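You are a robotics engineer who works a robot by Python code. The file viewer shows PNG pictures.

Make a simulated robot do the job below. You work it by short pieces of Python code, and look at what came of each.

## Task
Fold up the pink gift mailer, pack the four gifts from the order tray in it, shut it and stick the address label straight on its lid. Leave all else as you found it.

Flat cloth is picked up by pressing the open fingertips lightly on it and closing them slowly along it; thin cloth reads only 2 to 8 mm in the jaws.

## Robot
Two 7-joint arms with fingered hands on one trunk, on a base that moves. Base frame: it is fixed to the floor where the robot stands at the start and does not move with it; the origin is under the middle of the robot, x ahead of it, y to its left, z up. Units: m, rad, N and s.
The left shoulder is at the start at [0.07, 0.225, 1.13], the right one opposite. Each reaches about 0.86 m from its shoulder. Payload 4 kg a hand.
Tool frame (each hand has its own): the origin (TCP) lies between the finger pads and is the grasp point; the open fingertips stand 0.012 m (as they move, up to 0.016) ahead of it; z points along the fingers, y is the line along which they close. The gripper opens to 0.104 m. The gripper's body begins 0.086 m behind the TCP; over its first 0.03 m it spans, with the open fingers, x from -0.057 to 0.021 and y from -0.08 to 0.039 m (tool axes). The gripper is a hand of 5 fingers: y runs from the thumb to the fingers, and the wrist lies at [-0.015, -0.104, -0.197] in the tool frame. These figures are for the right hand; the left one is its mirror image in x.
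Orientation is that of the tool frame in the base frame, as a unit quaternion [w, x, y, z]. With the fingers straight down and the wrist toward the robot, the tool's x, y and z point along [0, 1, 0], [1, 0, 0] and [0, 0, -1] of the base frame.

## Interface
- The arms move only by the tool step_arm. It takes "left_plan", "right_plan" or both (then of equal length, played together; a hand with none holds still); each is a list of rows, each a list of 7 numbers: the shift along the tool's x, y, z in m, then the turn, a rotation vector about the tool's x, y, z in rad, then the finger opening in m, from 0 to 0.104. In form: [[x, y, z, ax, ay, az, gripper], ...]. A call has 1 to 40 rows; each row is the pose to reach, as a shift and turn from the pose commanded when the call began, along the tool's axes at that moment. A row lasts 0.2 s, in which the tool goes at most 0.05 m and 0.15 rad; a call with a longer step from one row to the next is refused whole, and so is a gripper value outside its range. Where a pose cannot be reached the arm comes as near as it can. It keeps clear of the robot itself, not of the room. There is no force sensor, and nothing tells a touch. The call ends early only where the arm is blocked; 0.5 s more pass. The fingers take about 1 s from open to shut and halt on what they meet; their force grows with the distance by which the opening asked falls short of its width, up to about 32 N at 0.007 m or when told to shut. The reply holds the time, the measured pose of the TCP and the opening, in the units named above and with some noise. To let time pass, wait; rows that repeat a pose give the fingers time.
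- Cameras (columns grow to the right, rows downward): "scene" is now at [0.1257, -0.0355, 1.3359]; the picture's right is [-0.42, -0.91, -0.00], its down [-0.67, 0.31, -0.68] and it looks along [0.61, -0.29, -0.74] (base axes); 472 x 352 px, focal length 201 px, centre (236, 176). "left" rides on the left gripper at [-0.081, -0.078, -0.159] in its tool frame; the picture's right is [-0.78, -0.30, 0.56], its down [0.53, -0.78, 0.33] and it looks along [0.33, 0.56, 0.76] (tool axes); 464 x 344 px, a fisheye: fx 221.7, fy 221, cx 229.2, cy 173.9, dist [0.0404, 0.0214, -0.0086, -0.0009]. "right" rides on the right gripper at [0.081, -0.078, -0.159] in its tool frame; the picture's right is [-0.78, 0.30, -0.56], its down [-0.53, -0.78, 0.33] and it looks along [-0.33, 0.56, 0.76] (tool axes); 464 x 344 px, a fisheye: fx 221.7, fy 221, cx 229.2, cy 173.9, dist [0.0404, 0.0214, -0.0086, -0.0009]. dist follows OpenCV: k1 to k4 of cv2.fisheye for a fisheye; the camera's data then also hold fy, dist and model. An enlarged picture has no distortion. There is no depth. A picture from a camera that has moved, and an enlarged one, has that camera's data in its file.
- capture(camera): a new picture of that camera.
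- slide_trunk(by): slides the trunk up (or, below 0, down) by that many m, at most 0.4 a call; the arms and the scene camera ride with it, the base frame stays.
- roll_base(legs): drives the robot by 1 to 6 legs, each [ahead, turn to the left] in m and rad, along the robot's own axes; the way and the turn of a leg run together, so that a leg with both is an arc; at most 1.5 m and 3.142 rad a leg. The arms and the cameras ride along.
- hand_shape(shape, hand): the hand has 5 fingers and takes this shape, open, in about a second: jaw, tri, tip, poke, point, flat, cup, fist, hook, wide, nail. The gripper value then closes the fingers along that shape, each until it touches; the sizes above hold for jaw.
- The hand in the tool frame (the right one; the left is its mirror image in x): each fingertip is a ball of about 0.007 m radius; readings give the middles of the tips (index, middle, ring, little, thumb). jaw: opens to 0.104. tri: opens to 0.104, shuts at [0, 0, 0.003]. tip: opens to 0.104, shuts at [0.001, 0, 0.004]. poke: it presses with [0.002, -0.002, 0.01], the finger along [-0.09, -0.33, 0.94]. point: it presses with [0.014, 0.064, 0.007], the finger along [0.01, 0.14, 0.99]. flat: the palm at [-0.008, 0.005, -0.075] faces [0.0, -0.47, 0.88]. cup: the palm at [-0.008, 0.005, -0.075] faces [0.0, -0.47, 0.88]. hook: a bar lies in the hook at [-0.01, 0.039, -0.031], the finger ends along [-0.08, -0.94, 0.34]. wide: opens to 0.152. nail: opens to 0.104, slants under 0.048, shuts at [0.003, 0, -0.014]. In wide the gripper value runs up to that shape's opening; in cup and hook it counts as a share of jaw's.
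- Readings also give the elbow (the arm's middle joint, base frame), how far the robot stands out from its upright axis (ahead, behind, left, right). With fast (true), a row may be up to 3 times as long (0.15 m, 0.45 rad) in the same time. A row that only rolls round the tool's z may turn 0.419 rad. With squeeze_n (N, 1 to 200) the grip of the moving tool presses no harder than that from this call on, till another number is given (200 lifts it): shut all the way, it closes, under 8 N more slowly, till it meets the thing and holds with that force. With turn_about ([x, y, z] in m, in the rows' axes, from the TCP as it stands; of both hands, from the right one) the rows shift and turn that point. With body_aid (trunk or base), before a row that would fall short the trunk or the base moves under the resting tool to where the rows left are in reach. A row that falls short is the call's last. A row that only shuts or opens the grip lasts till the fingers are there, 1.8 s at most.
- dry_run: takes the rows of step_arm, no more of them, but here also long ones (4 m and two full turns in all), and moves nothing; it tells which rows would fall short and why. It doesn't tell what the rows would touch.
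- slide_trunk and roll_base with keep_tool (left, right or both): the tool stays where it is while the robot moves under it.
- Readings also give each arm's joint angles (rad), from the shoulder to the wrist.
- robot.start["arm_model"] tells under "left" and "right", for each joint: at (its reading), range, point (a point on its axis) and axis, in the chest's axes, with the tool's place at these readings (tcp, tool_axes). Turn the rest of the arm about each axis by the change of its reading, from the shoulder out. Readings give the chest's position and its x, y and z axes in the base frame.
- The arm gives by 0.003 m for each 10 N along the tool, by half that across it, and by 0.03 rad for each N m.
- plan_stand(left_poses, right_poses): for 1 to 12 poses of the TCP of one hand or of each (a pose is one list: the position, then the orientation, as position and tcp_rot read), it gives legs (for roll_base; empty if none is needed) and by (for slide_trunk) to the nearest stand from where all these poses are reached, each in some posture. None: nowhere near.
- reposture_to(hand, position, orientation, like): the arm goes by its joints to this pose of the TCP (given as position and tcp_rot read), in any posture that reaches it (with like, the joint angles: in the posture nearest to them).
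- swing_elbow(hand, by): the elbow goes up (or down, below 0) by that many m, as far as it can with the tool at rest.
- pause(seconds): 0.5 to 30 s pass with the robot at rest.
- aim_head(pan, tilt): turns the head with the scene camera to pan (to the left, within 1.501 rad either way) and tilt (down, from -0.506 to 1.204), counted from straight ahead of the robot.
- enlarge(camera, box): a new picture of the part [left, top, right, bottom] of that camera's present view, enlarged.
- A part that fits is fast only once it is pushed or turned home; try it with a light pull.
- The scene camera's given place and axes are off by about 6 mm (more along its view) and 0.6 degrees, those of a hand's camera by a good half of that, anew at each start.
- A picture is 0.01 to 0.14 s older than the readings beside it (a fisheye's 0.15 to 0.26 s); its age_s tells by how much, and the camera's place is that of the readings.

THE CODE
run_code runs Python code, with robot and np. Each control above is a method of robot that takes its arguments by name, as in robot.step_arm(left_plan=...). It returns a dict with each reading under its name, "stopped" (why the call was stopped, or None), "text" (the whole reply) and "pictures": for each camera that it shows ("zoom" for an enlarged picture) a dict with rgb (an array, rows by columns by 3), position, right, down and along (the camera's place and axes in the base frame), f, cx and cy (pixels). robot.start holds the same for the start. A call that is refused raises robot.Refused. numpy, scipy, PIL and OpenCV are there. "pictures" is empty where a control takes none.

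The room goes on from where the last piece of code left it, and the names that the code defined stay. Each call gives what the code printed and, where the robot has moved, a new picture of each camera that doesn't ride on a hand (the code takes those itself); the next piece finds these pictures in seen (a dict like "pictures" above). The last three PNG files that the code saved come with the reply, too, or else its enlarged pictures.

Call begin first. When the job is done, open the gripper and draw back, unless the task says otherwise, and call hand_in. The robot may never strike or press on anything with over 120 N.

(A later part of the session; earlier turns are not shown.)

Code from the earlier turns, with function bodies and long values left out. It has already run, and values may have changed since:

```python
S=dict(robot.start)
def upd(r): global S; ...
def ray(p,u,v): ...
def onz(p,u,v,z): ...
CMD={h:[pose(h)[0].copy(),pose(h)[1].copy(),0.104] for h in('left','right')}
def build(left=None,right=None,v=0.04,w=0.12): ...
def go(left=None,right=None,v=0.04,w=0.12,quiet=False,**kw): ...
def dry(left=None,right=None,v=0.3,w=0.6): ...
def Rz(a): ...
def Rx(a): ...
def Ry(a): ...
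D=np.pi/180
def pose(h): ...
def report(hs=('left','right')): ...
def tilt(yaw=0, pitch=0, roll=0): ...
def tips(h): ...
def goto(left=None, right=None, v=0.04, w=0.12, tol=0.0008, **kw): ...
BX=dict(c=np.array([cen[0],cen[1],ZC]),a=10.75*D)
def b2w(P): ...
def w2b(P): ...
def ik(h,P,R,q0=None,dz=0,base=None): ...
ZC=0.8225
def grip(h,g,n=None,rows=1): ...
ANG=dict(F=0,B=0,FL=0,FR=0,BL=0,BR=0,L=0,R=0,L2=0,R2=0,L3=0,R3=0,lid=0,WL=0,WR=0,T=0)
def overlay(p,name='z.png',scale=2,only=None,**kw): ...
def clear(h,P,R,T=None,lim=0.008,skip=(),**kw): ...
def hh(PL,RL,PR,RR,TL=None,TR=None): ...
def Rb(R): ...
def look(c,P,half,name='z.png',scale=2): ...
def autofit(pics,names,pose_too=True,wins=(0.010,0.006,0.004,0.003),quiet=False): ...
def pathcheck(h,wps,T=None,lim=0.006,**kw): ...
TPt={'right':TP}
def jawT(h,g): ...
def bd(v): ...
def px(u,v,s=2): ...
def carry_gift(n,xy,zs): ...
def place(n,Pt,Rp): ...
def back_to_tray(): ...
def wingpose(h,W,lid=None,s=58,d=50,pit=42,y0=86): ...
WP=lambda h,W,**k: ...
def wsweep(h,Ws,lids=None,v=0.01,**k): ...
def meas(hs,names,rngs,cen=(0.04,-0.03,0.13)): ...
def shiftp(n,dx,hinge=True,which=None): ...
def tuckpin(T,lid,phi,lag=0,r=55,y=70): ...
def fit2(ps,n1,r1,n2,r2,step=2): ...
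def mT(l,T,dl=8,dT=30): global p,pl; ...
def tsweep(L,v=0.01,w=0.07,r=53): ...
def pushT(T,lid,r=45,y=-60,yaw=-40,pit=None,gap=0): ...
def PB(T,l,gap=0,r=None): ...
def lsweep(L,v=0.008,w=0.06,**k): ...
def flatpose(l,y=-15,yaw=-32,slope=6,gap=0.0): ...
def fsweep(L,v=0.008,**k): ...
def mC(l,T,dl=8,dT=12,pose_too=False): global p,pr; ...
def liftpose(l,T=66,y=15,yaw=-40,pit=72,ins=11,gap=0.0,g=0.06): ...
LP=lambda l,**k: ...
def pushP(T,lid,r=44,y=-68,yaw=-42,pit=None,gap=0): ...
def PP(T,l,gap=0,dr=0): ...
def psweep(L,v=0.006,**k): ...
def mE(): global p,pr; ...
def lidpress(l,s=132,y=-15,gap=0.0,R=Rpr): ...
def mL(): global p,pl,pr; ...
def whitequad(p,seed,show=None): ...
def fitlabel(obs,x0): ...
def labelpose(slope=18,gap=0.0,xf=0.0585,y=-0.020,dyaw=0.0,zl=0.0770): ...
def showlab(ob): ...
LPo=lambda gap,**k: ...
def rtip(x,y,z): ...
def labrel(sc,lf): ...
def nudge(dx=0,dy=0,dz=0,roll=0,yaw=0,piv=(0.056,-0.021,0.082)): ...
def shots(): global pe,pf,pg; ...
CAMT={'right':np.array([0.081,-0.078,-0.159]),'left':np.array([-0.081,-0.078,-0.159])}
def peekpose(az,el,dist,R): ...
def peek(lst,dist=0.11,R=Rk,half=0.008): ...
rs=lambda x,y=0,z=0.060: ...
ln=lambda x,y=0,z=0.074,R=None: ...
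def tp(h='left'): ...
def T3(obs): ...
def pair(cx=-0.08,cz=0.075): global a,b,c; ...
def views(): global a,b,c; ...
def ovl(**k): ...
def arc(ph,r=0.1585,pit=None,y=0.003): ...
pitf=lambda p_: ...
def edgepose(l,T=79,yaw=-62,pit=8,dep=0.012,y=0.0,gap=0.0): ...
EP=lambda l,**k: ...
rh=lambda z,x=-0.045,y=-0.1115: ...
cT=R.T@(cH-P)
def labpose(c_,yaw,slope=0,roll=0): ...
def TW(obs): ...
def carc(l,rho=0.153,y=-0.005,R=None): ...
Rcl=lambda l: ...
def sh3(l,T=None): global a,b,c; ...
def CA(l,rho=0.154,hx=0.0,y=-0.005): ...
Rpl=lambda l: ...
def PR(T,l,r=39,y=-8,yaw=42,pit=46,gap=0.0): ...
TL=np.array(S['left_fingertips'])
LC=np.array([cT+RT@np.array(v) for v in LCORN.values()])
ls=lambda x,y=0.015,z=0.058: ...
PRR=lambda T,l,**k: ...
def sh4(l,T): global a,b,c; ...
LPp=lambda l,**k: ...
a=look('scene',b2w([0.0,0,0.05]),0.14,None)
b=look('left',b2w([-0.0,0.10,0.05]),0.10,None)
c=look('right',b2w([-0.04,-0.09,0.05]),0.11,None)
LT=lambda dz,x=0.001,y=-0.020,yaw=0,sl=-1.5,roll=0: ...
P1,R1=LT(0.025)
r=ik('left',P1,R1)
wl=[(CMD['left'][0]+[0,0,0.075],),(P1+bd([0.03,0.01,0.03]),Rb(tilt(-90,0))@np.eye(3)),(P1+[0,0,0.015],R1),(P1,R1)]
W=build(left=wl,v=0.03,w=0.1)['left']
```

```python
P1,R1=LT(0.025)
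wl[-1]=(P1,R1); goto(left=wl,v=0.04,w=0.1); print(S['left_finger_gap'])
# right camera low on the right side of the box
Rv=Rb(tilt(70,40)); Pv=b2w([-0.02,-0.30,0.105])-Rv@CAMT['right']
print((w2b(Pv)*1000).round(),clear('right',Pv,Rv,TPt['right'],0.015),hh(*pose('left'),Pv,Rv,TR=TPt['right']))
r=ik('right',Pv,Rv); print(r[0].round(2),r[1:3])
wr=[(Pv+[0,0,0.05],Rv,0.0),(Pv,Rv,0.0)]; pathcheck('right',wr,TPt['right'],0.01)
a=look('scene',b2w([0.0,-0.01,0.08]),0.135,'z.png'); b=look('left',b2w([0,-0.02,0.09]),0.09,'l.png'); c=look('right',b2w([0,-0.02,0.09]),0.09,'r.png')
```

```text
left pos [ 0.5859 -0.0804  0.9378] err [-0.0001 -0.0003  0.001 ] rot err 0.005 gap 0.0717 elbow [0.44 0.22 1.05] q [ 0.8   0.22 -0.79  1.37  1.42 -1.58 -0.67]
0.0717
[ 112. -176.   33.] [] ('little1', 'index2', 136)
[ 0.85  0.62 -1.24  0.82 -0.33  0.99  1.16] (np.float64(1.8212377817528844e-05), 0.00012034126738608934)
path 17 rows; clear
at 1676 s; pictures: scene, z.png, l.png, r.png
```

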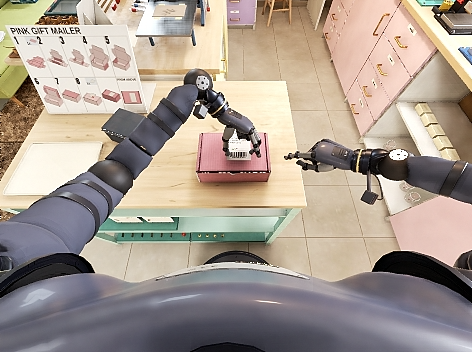

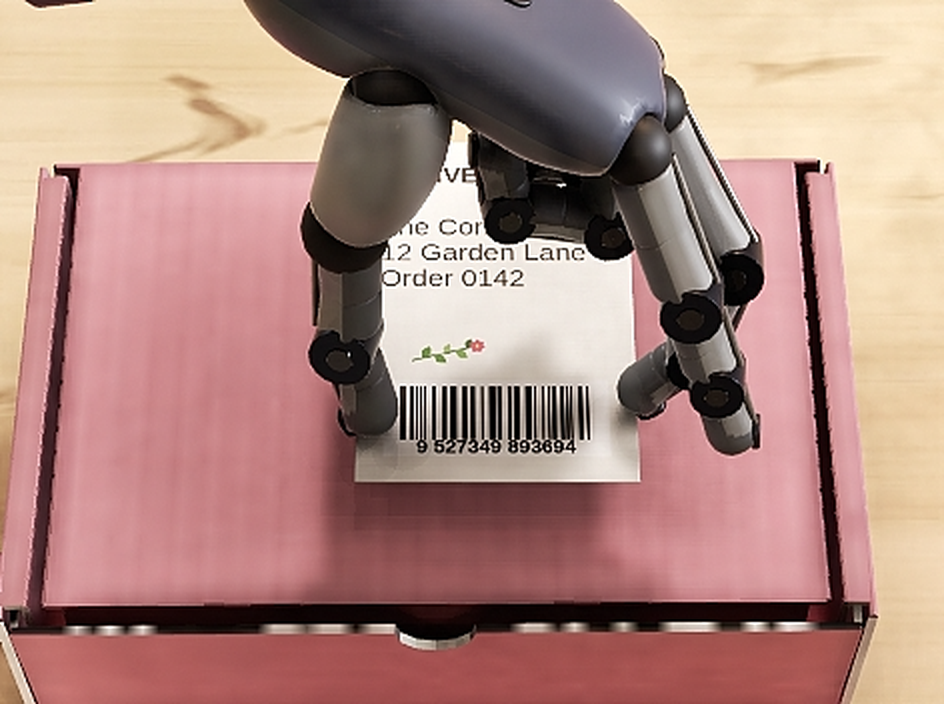

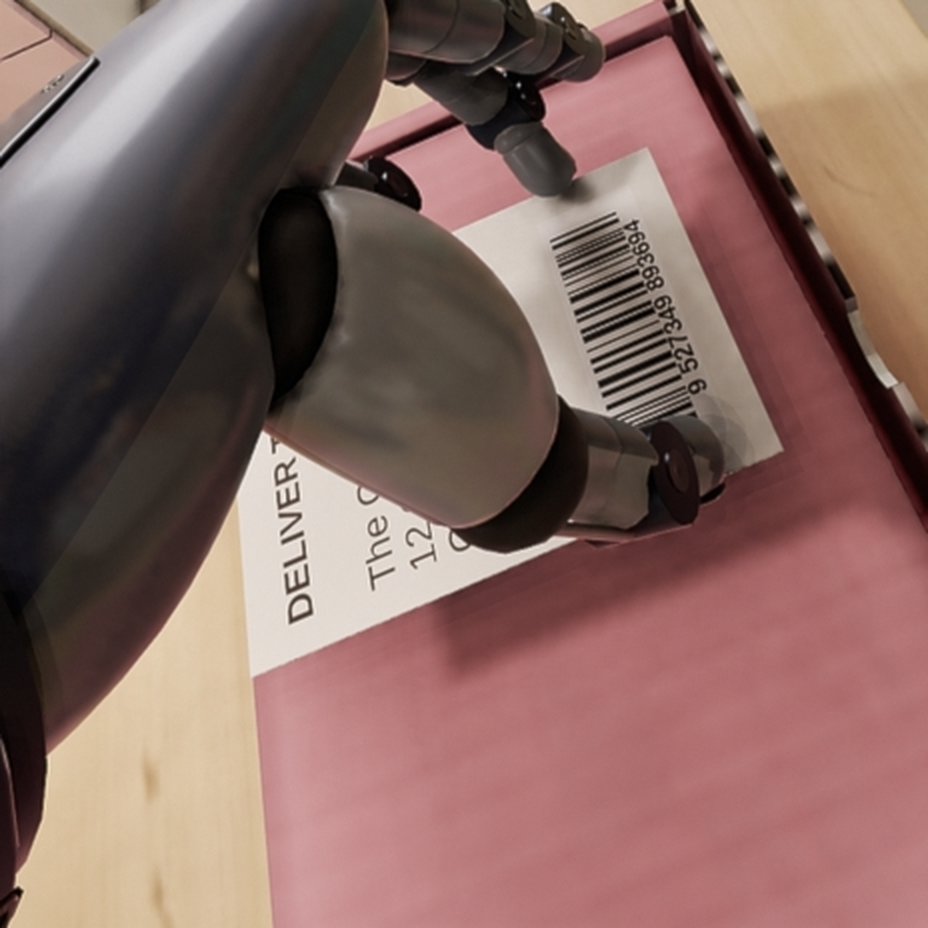

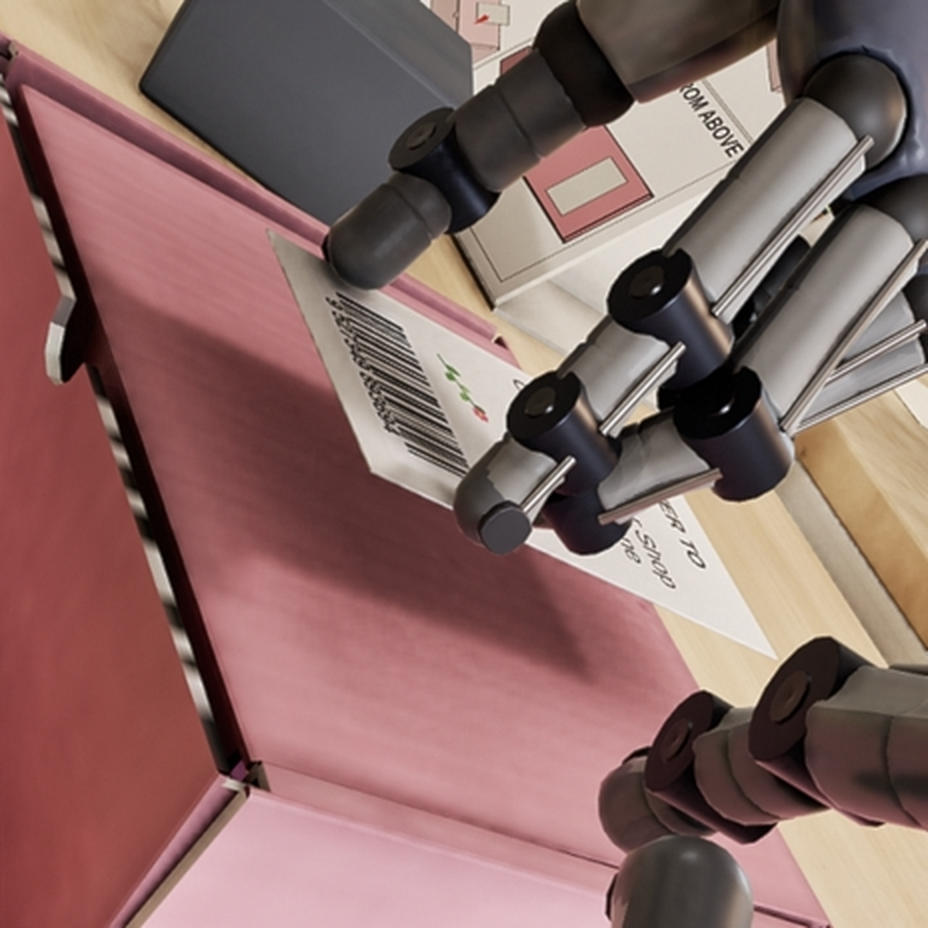

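```python
cH,RH=showlab([('BR',b,648,148),('BL',b,782,451),('TL',b,253,678),('BL',c,268,229),('BR',c,371,471),('TR',c,777,659),('BL',a,355,481),('BR',a,640,482)])
cH2,RH2=showlab([('BR',b,648,148),('BL',b,782,451),('TL',b,253,678),('BL',c,268,229),('BR',c,371,471),('TR',c,777,659)])
print('lid'); T3([(b,(668,36)),(c,(246,762))]); T3([(b,(668,36)),(c,(246,762)),(a,(829,603))]); T3([(c,(22,86)),(a,(47,606))]); T3([(c,(497,343)),(a,(79,164))])
for uv in [(47,606),(829,603)]: print((w2b(onz(a,*px(*uv),ZC+0.073))*1000).round(1))
for uv in [(79,164),(793,161)]: print((w2b(onz(a,*px(*uv),ZC+0.0775))*1000).round(1))
for uv in [(355,481),(640,482)]: print((w2b(onz(a,*px(*uv),ZC+0.099))*1000).round(1))
goto(right=wr,v=0.04)
c=look('right',b2w([0,-0.02,0.085]),0.075,'r.png')
```

```text
centre [  3.2 -17.3 103.7] ypr [-0.26 -0.76  0.09] res 1.8
{'BR': [-54.0, -54.8, 102.9], 'TR': [60.0, -55.3, 104.4], 'TL': [60.4, 20.2, 104.5], 'BL': [-53.6, 20.7, 103.0]}
centre [  3.7 -17.6 104. ] ypr [ 0.07 -0.27  0.02] res 1.2
{'BR': [-53.2, -55.4, 103.7], 'TR': [60.8, -55.2, 104.2], 'TL': [60.7, 20.3, 104.2], 'BL': [-53.3, 20.1, 103.7]}
lid
[ -73.8 -106.7   73.6] [0.0003, 0.0003]
[ -74.6 -106.6   72.9] [0.0006, 0.0013, 0.0019]
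[-74.4 106.1  73.6] [0.0013, 0.0013]
[ 71.  107.   78.6] [0.0005, 0.0005]
[-75.5 106.3  73. ]
[ -76.7 -105.9   73. ]
[ 72.5 107.1  77.5]
[  71.4 -106.1   77.5]
[-52.7  21.9  99. ]
[-53.8 -53.9  99. ]
right pos [ 0.7337 -0.2338  0.8561] err [-0.0011 -0.0003  0.0003] rot err 0.01 gap 0.0962 elbow [ 0.4  -0.47  1.08] q [ 0.83  0.63 -1.18  0.84 -0.39  0.99  1.19]
at 1679 s; pictures: scene, r.png
```

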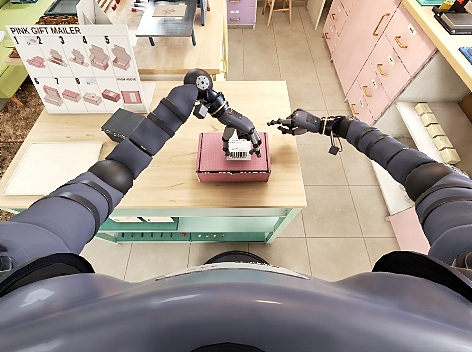

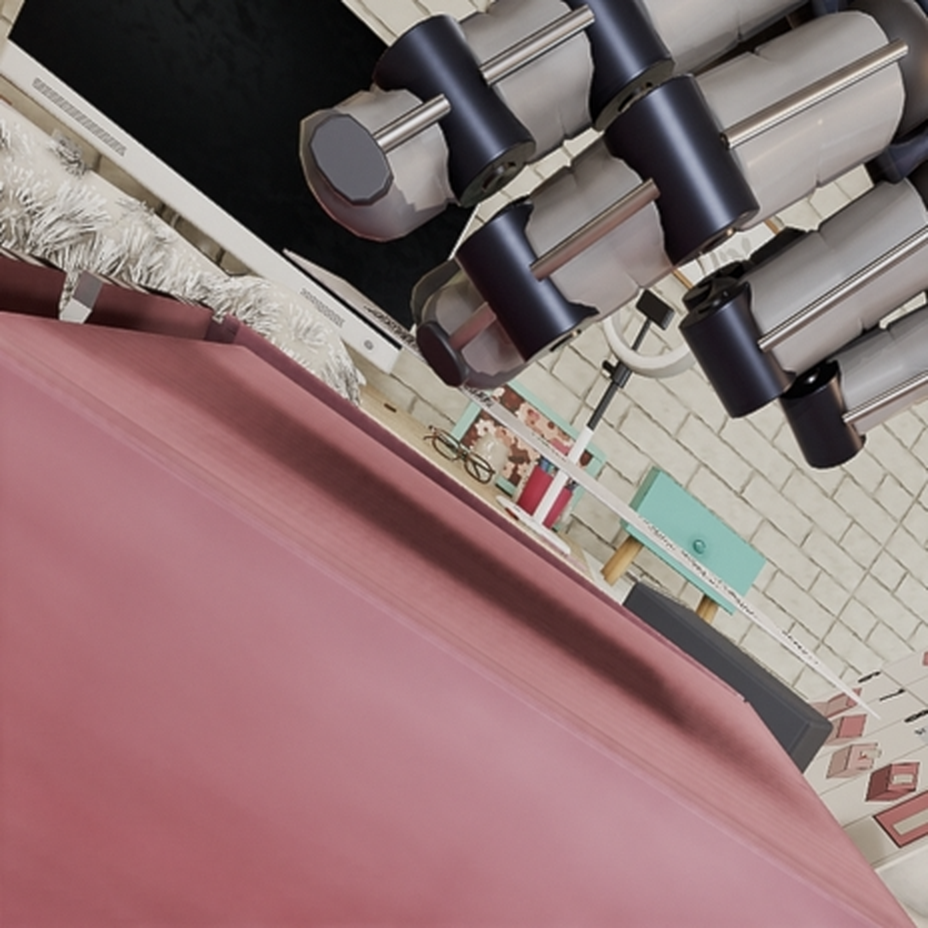

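```python
def ony(p,u,v,y):
    o,d=ray(p,*px(u,v)); ob=w2b(o); db=Rz(-BX['a'])@d; return ((ob+db*(y/1000-ob[1])/db[1])*1000).round(1)
print(ony(c,285,249,-55),ony(c,880,717,-55),ony(c,245,347,107),ony(c,748,702,107),(w2b(c['position'])*1000).round())
def adj(d=(0,0,0),slope=0,roll=0,yaw=0,v=0.008):
    P,R,_=CMD['left']; c0=P+R@cT; dR=Rz(BX['a'])@Rz(yaw*D)@Ry(slope*D)@Rx(roll*D)@Rz(-BX['a']); R2=dR@R
    go(left=(c0+bd(np.array(d)/1000)-R2@cT,R2),v=v,w=0.04,quiet=True)
adj((-3.5,-2.5,-19),slope=-0.8)
c=look('right',b2w([0,-0.04,0.08]),0.07,'r.png'); b=look('left',b2w([0,-0.02,0.08]),0.09,'l.png'); a=look('scene',b2w([0.0,-0.01,0.08]),0.135,'z.png')
```

```text
[-54.5 -55.  102.6] [ 58.6 -55.  103.8] [-75.1 107.   72.4] [ 72.2 107.   76.3] [ -22. -299.  109.]
at 1680 s; pictures: scene, r.png, l.png, z.png
```

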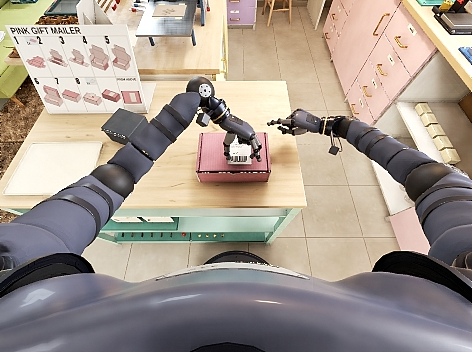

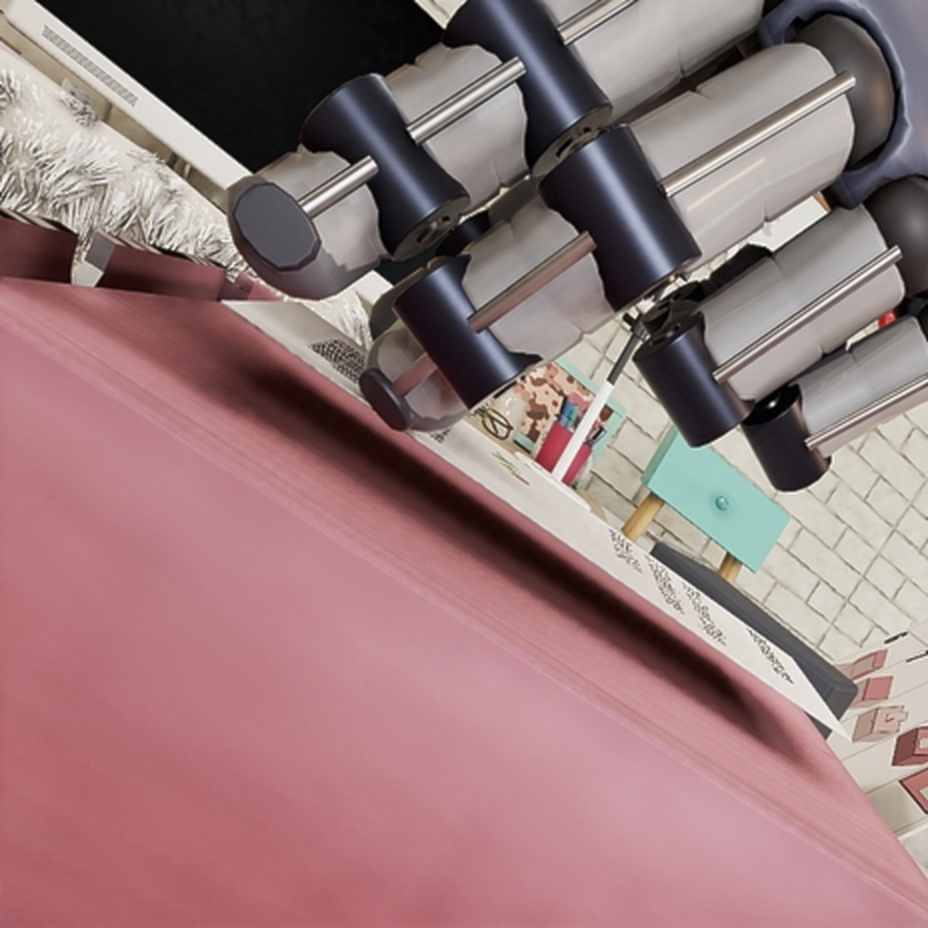

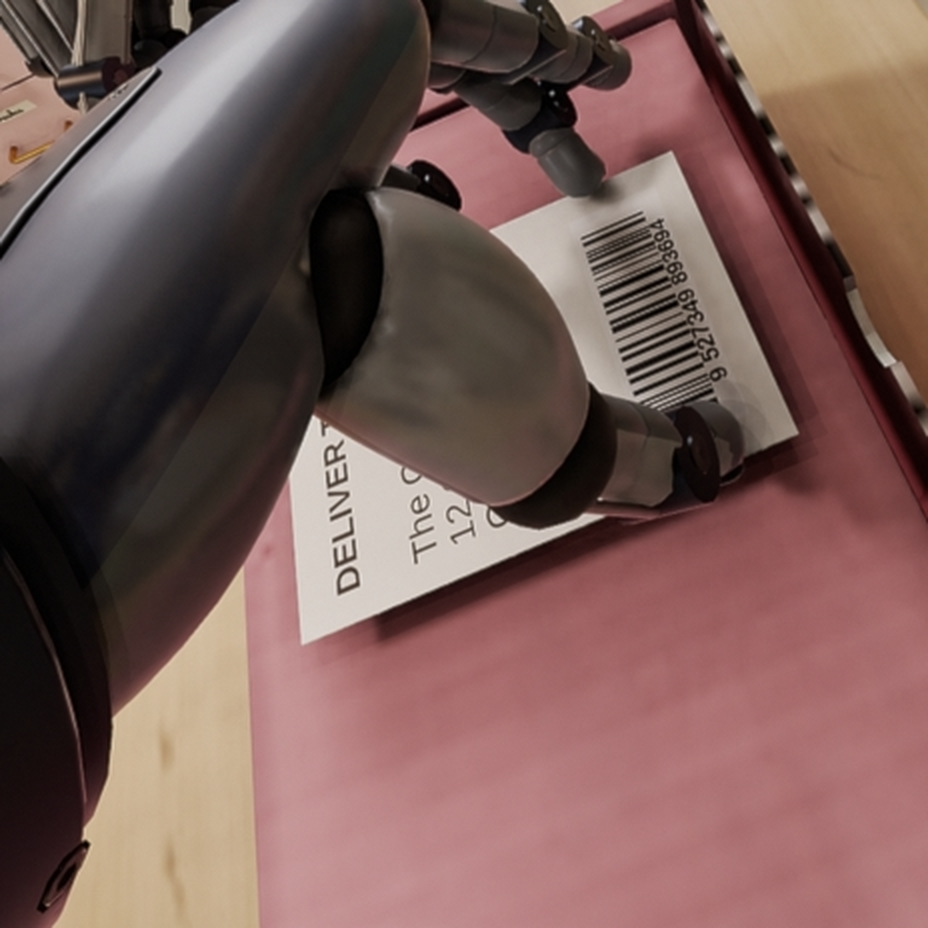

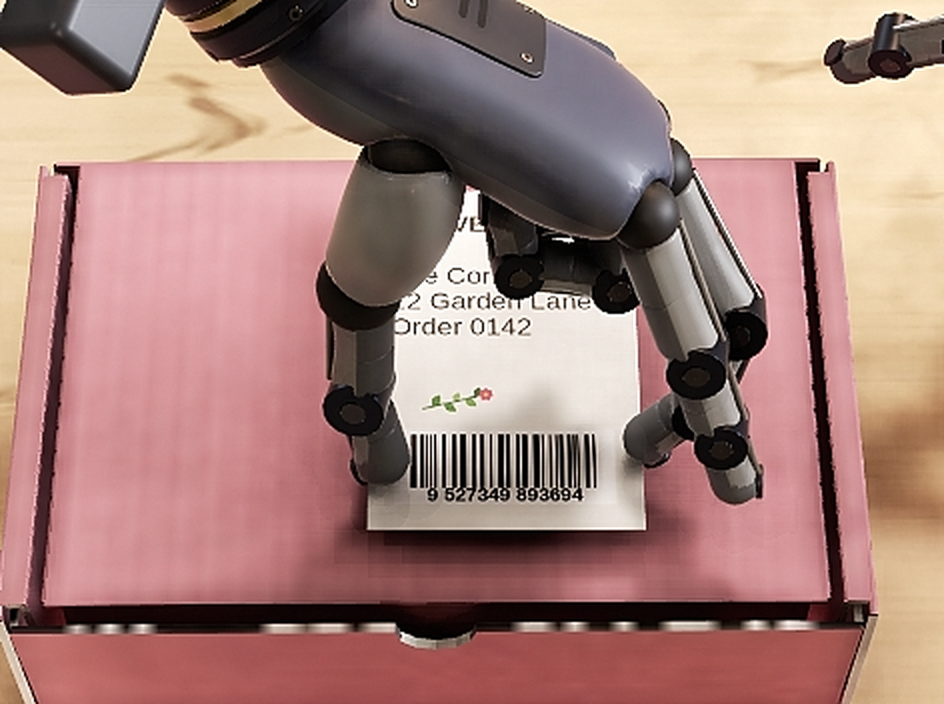

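```python
e0=ony(c,221,301,-57.5); e1=ony(c,850,741,-57.5); lz=lambda x: 72.4+(x+75.1)*3.9/147.3
g0,g1=e0[2]-lz(e0[0]),e1[2]-lz(e1[0]); print(e0,e1,g0,g1)
adj((0,0,-((g0+g1)/2-3.0)),slope=np.clip(-(g0-g1)/114/D,-0.8,0.8),yaw=0.2,v=0.005)
c=look('right',b2w([0,-0.05,0.078]),0.065,'r.png'); b=look('left',b2w([0,-0.02,0.08]),0.09,'l.png'); a=look('scene',b2w([0.0,-0.01,0.08]),0.135,'z.png')
```

```text
[-55.9 -57.5  85. ] [ 56.4 -57.5  87.6] 12.091649694501015 11.718329938900197
at 1680 s; pictures: scene, r.png, l.png, z.png
```

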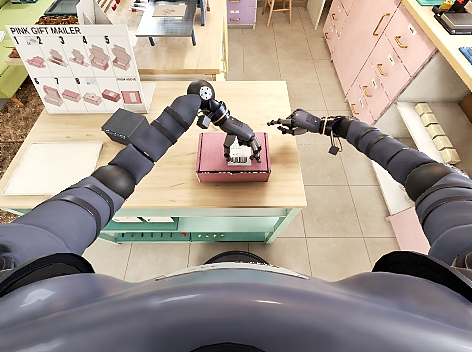

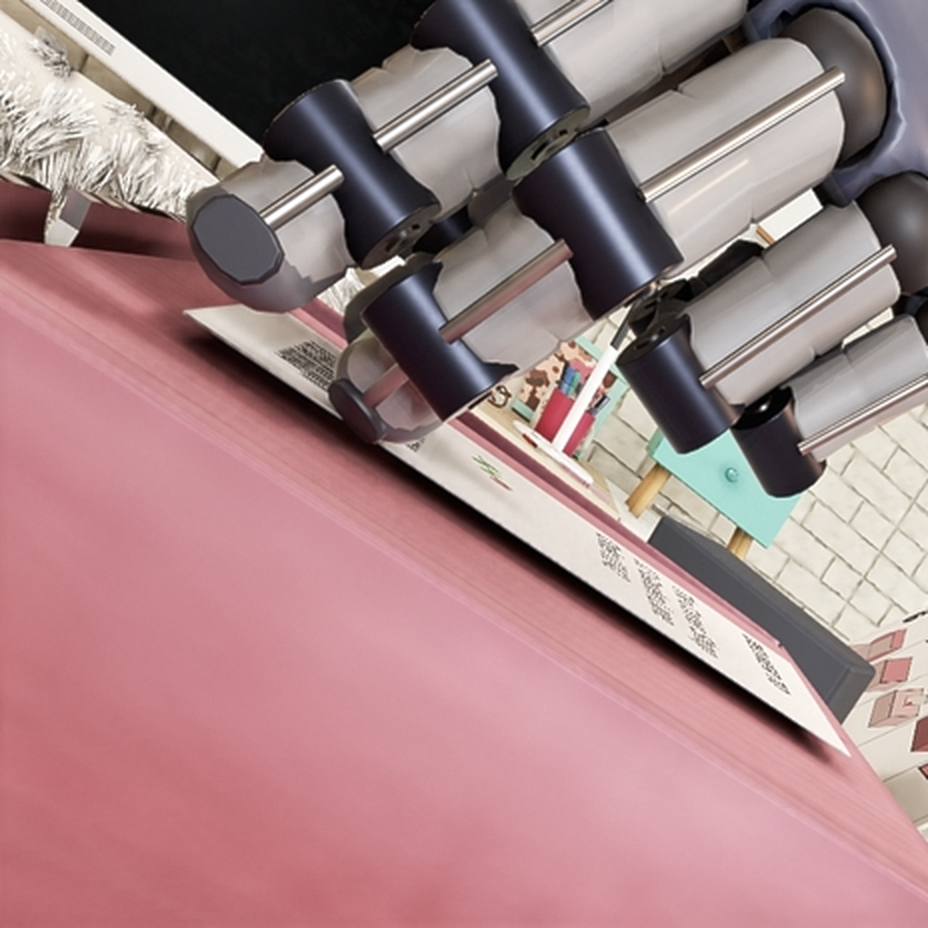

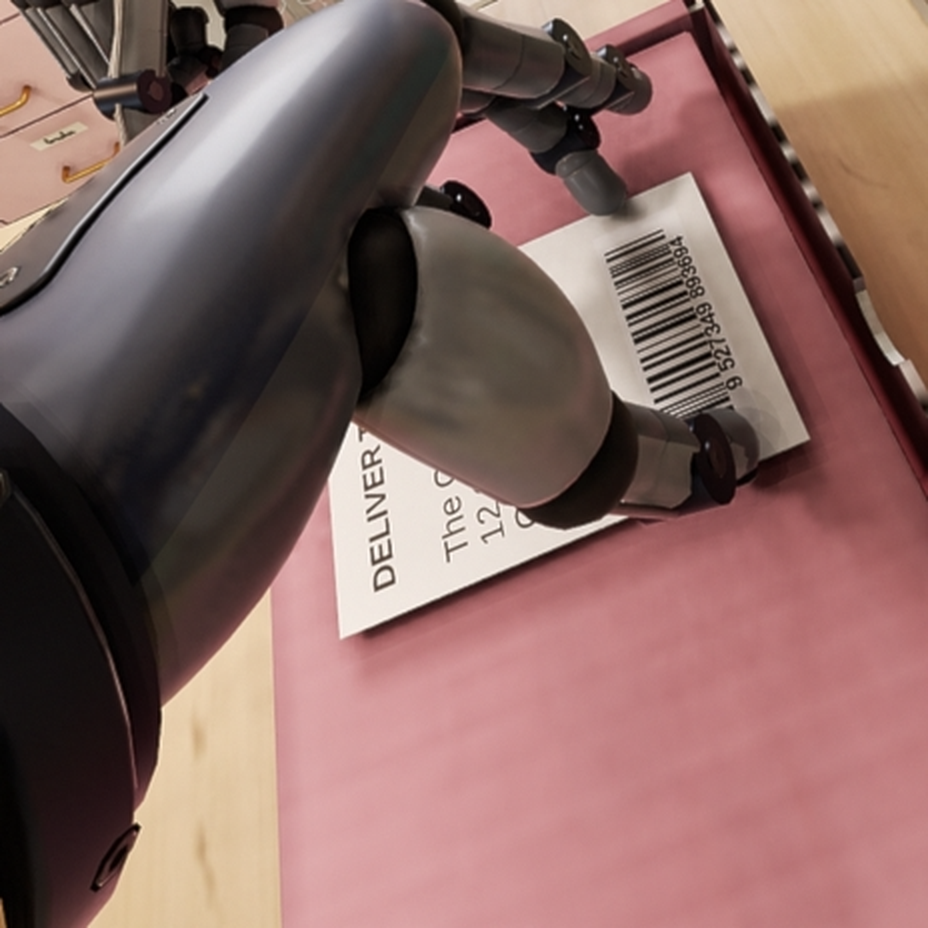

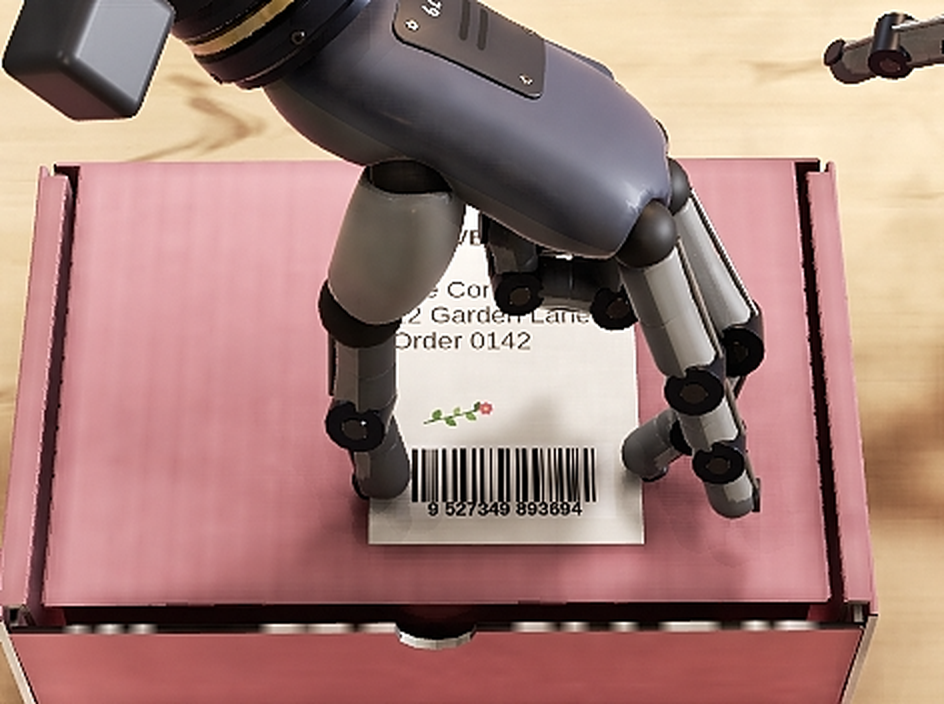

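```python
import inspect
report()
c=look('right',b2w([0,-0.05,0.078]),0.065,'r.png')
```

```text
left pos [ 0.5827 -0.0821  0.9082] err [ 0.0004  0.0007 -0.    ] rot err 0.005 gap 0.0717 elbow [0.43 0.22 1.04] q [ 0.76  0.21 -0.81  1.35  1.38 -1.53 -0.71]
right pos [ 0.7338 -0.2337  0.856 ] err [-0.001  -0.0003  0.0002] rot err 0.01 gap 0.0962 elbow [ 0.4  -0.47  1.08] q [ 0.83  0.63 -1.18  0.84 -0.39  0.99  1.19]
at 1680 s; pictures: r.png
```

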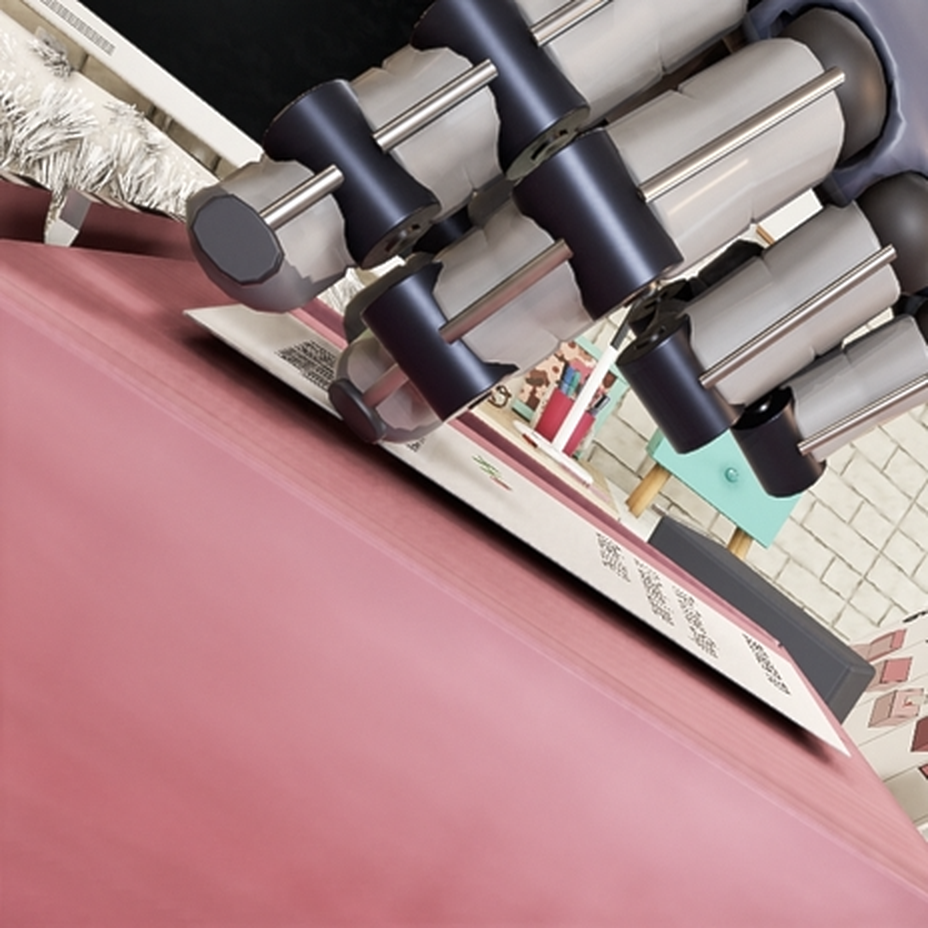

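```python
print(ony(c,184,312,-57.5),ony(c,851,755,-57.5))
adj((0,0,-2.0),v=0.003)
report(['left'])
c=look('right',b2w([0,-0.05,0.078]),0.065,'r.png')
```

```text
[-55.4 -57.5  77.6] [ 57.2 -57.5  80.9]
left pos [ 0.5822 -0.0822  0.9083] err [-0.0001  0.0005  0.0021] rot err 0.003 gap 0.0718 elbow [0.43 0.22 1.04] q [ 0.76  0.21 -0.81  1.35  1.38 -1.53 -0.71]
at 1681 s; pictures: scene, r.png
```

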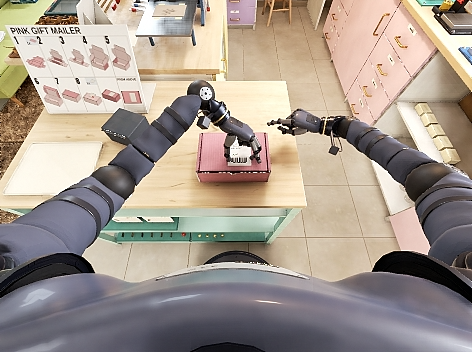

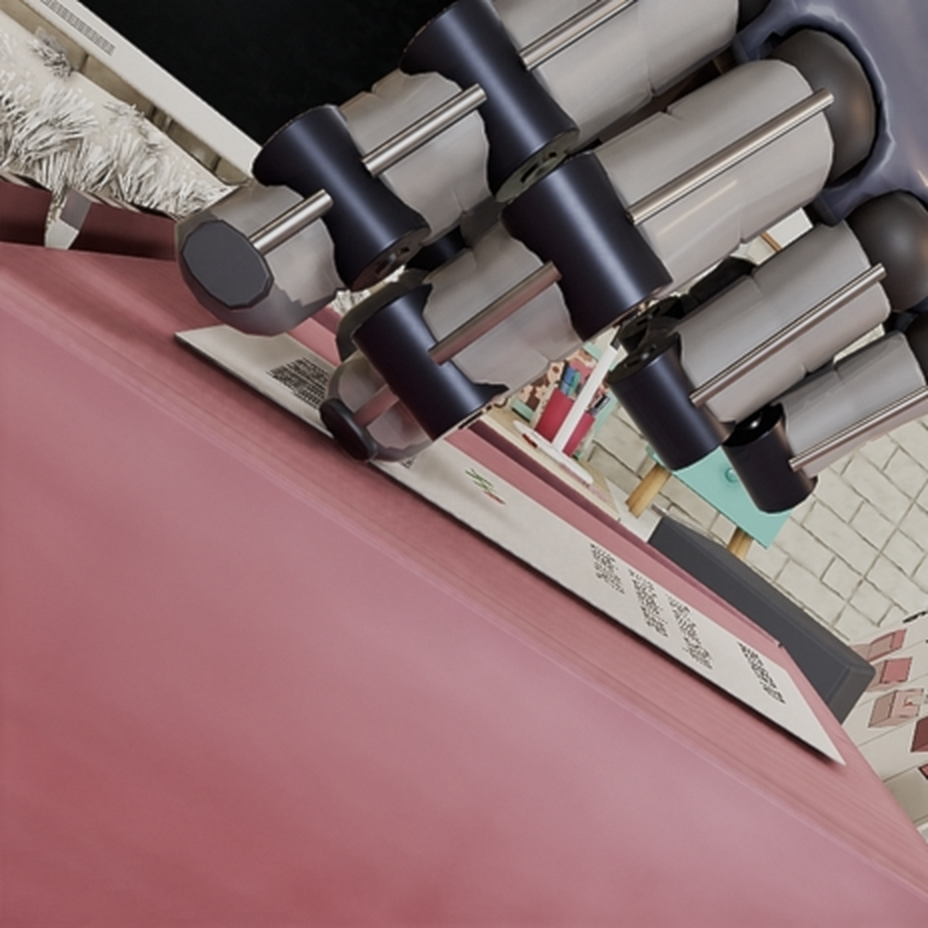

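```python
print(ony(c,174,335,-57.5),ony(c,846,765,-57.5), lz(-55),lz(57))
upd(robot.pause(seconds=0.5))
report(['left'])
print((np.array([w2b(t) for t in tips('left')])*1000).round(1))
c=look('right',b2w([0,-0.05,0.078]),0.065,'r.png')
c2=look('left',b2w([0,-0.02,0.078]),0.08,'l.png')
```

```text
[-55.4 -57.5  74. ] [ 57.5 -57.5  78.7] 72.93217922606925 75.89755600814665
left pos [ 0.5822 -0.0822  0.9082] err [-0.0001  0.0005  0.002 ] rot err 0.003 gap 0.0718 elbow [0.43 0.22 1.04] q [ 0.76  0.21 -0.81  1.35  1.38 -1.53 -0.71]
[[-52.6 -80.   86.4]
 [-33.7 -57.7  81.5]
 [  2.8 -18.5 132.6]
 [ 15.  -16.4 134.9]
 [-41.9  16.3  81.3]]
at 1681 s; pictures: scene, r.png, l.png
```

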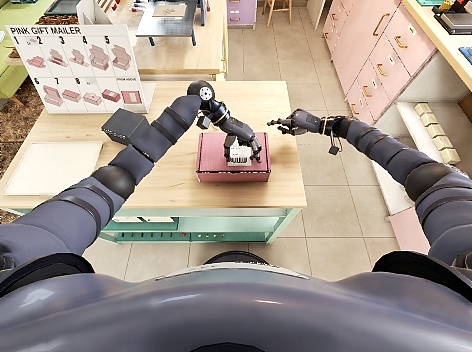

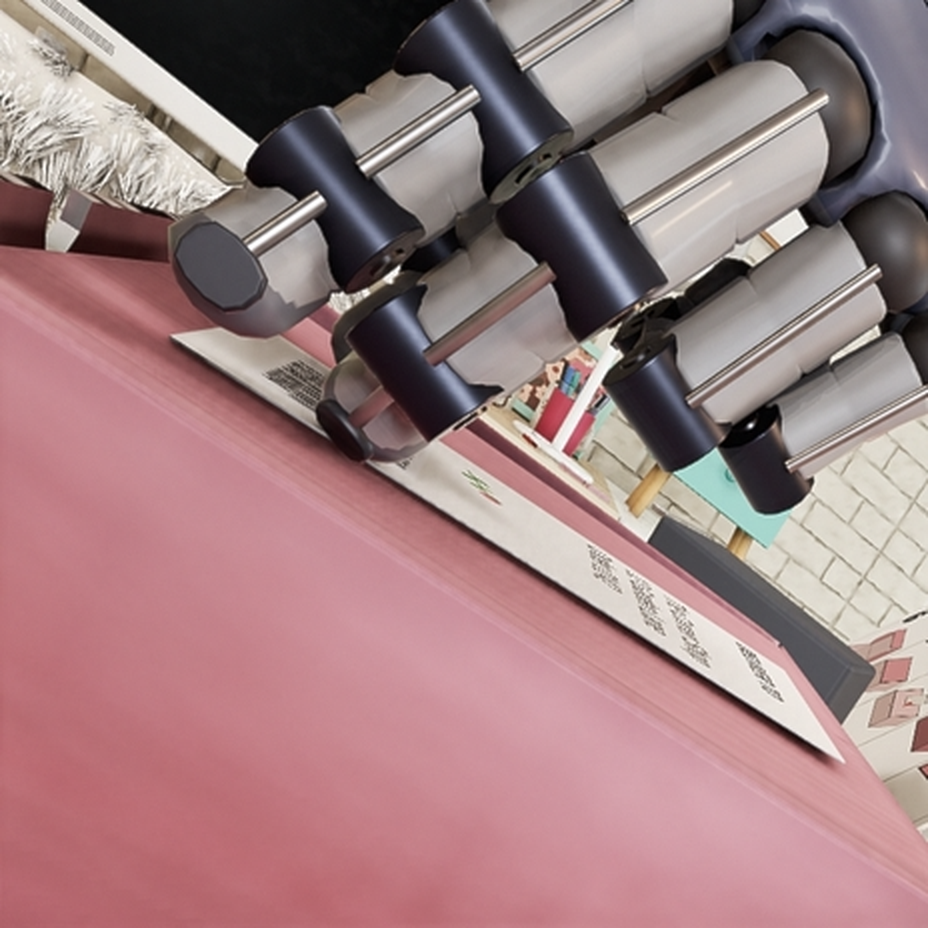

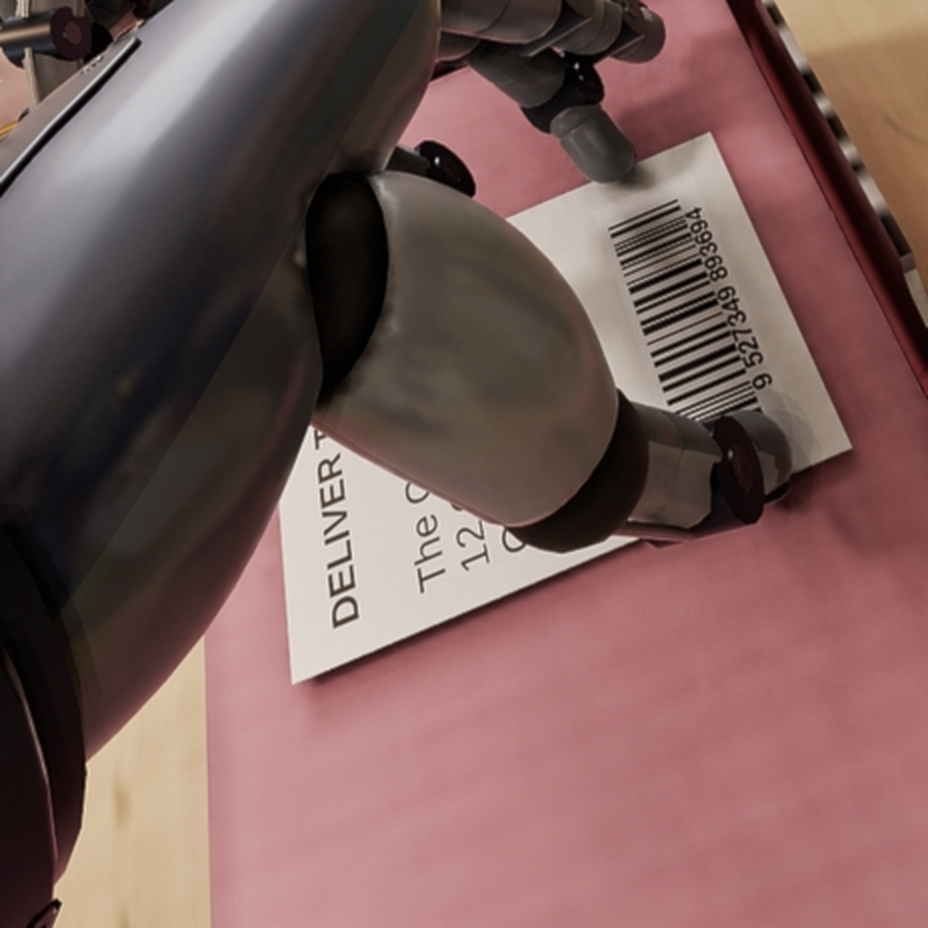

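```python
grip('left',0.088,rows=2)
upd(robot.pause(seconds=0.5))
report(['left'])
print((np.array([w2b(t) for t in tips('left')])*1000).round(1))
c=look('right',b2w([0,-0.05,0.078]),0.065,'r.png')
c2=look('left',b2w([0,-0.02,0.078]),0.08,'l.png')
```

```text
left gap 0.0896 [[-0.0089, 0.0504, 0.004], [0.0082, 0.0549, 0.004], [0.0248, -0.0069, -0.056], [0.0365, -0.0085, -0.0638], [0.0005, -0.0501, 0.0034]]
left pos [ 0.5821 -0.0824  0.9082] err [-0.0001  0.0004  0.002 ] rot err 0.005 gap 0.0861 elbow [0.43 0.22 1.04] q [ 0.76  0.21 -0.81  1.35  1.38 -1.53 -0.71]
[[-52.7 -73.6  87.6]
 [-36.5 -77.3  80.4]
 [  1.5 -17.8 132.3]
 [ 14.5 -17.  134.2]
 [-40.8  25.1  80.7]]
at 1683 s; pictures: scene, r.png, l.png
```

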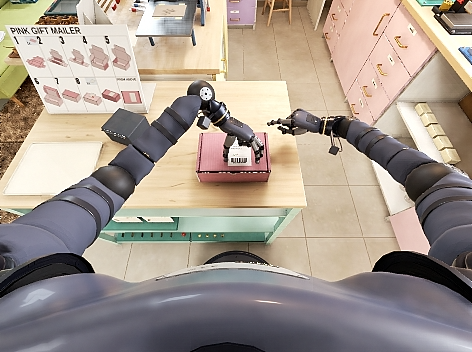

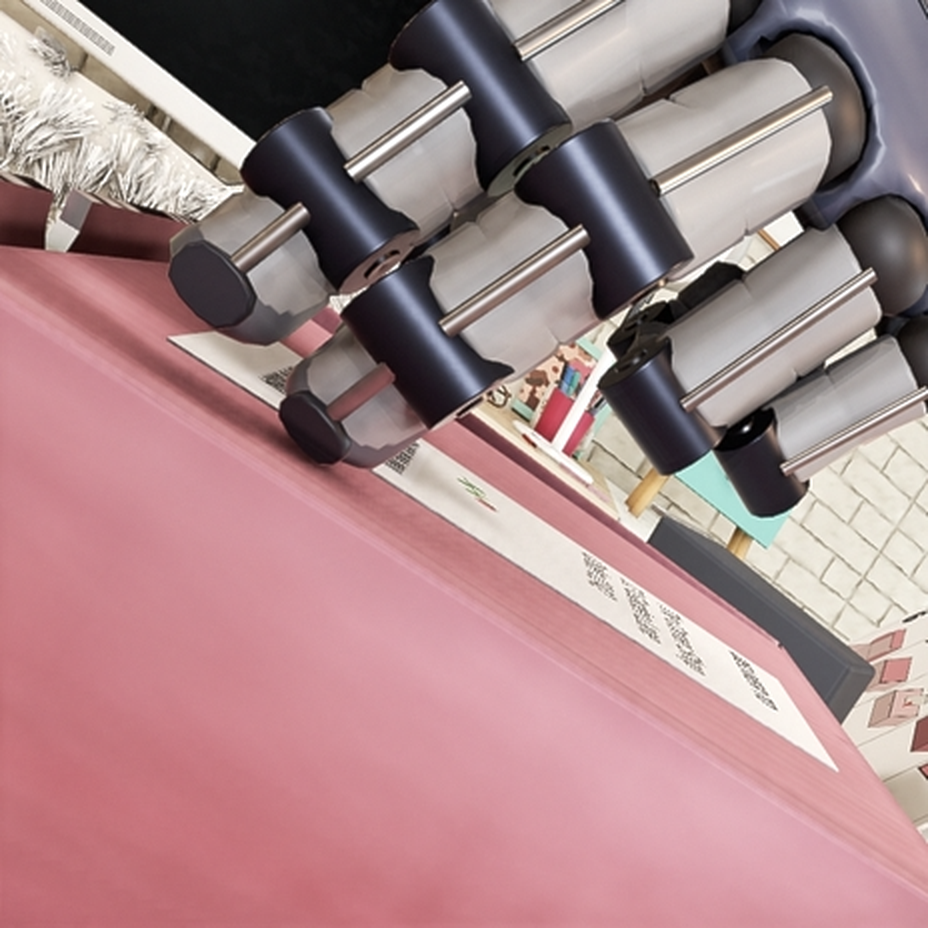

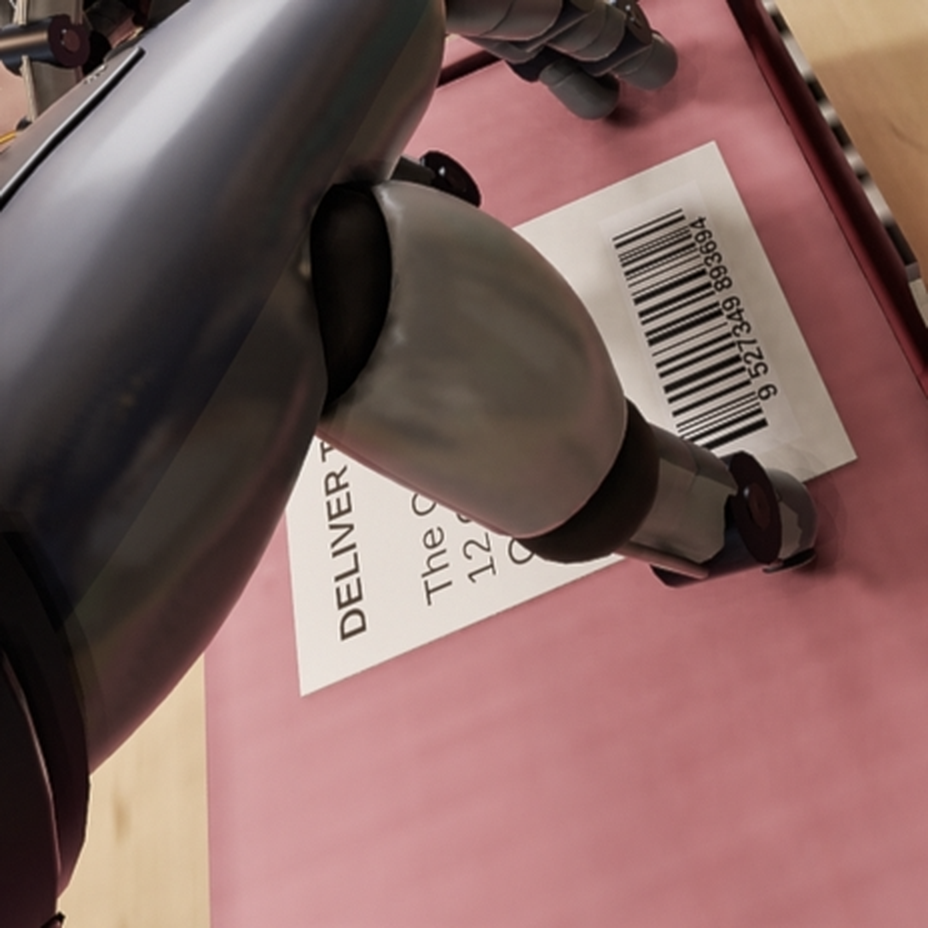

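```python
P,R,g=CMD['left']
go(left=(P+np.array([0,0,0.012]),R),v=0.008,quiet=True)
c=look('right',b2w([0,-0.05,0.078]),0.065,'r.png')
go(left=(P+np.array([0,0.0,0.05]),R),v=0.03,quiet=True)
report()
c2=look('left',b2w([0,-0.02,0.078]),0.11,'l.png')
c3=look('scene',b2w([0,0,0.078]),0.14,'s.png')
```

```text
left pos [ 0.5809 -0.0811  0.9566] err [-0.0013  0.0017  0.0004] rot err 0.005 gap 0.0889 elbow [0.44 0.22 1.05] q [ 0.81  0.22 -0.78  1.44  1.41 -1.6  -0.61]
right pos [ 0.7337 -0.2339  0.856 ] err [-0.001  -0.0004  0.0002] rot err 0.01 gap 0.0962 elbow [ 0.4  -0.47  1.08] q [ 0.83  0.63 -1.18  0.84 -0.39  0.99  1.19]
at 1685 s; pictures: scene, r.png, l.png, s.png
```

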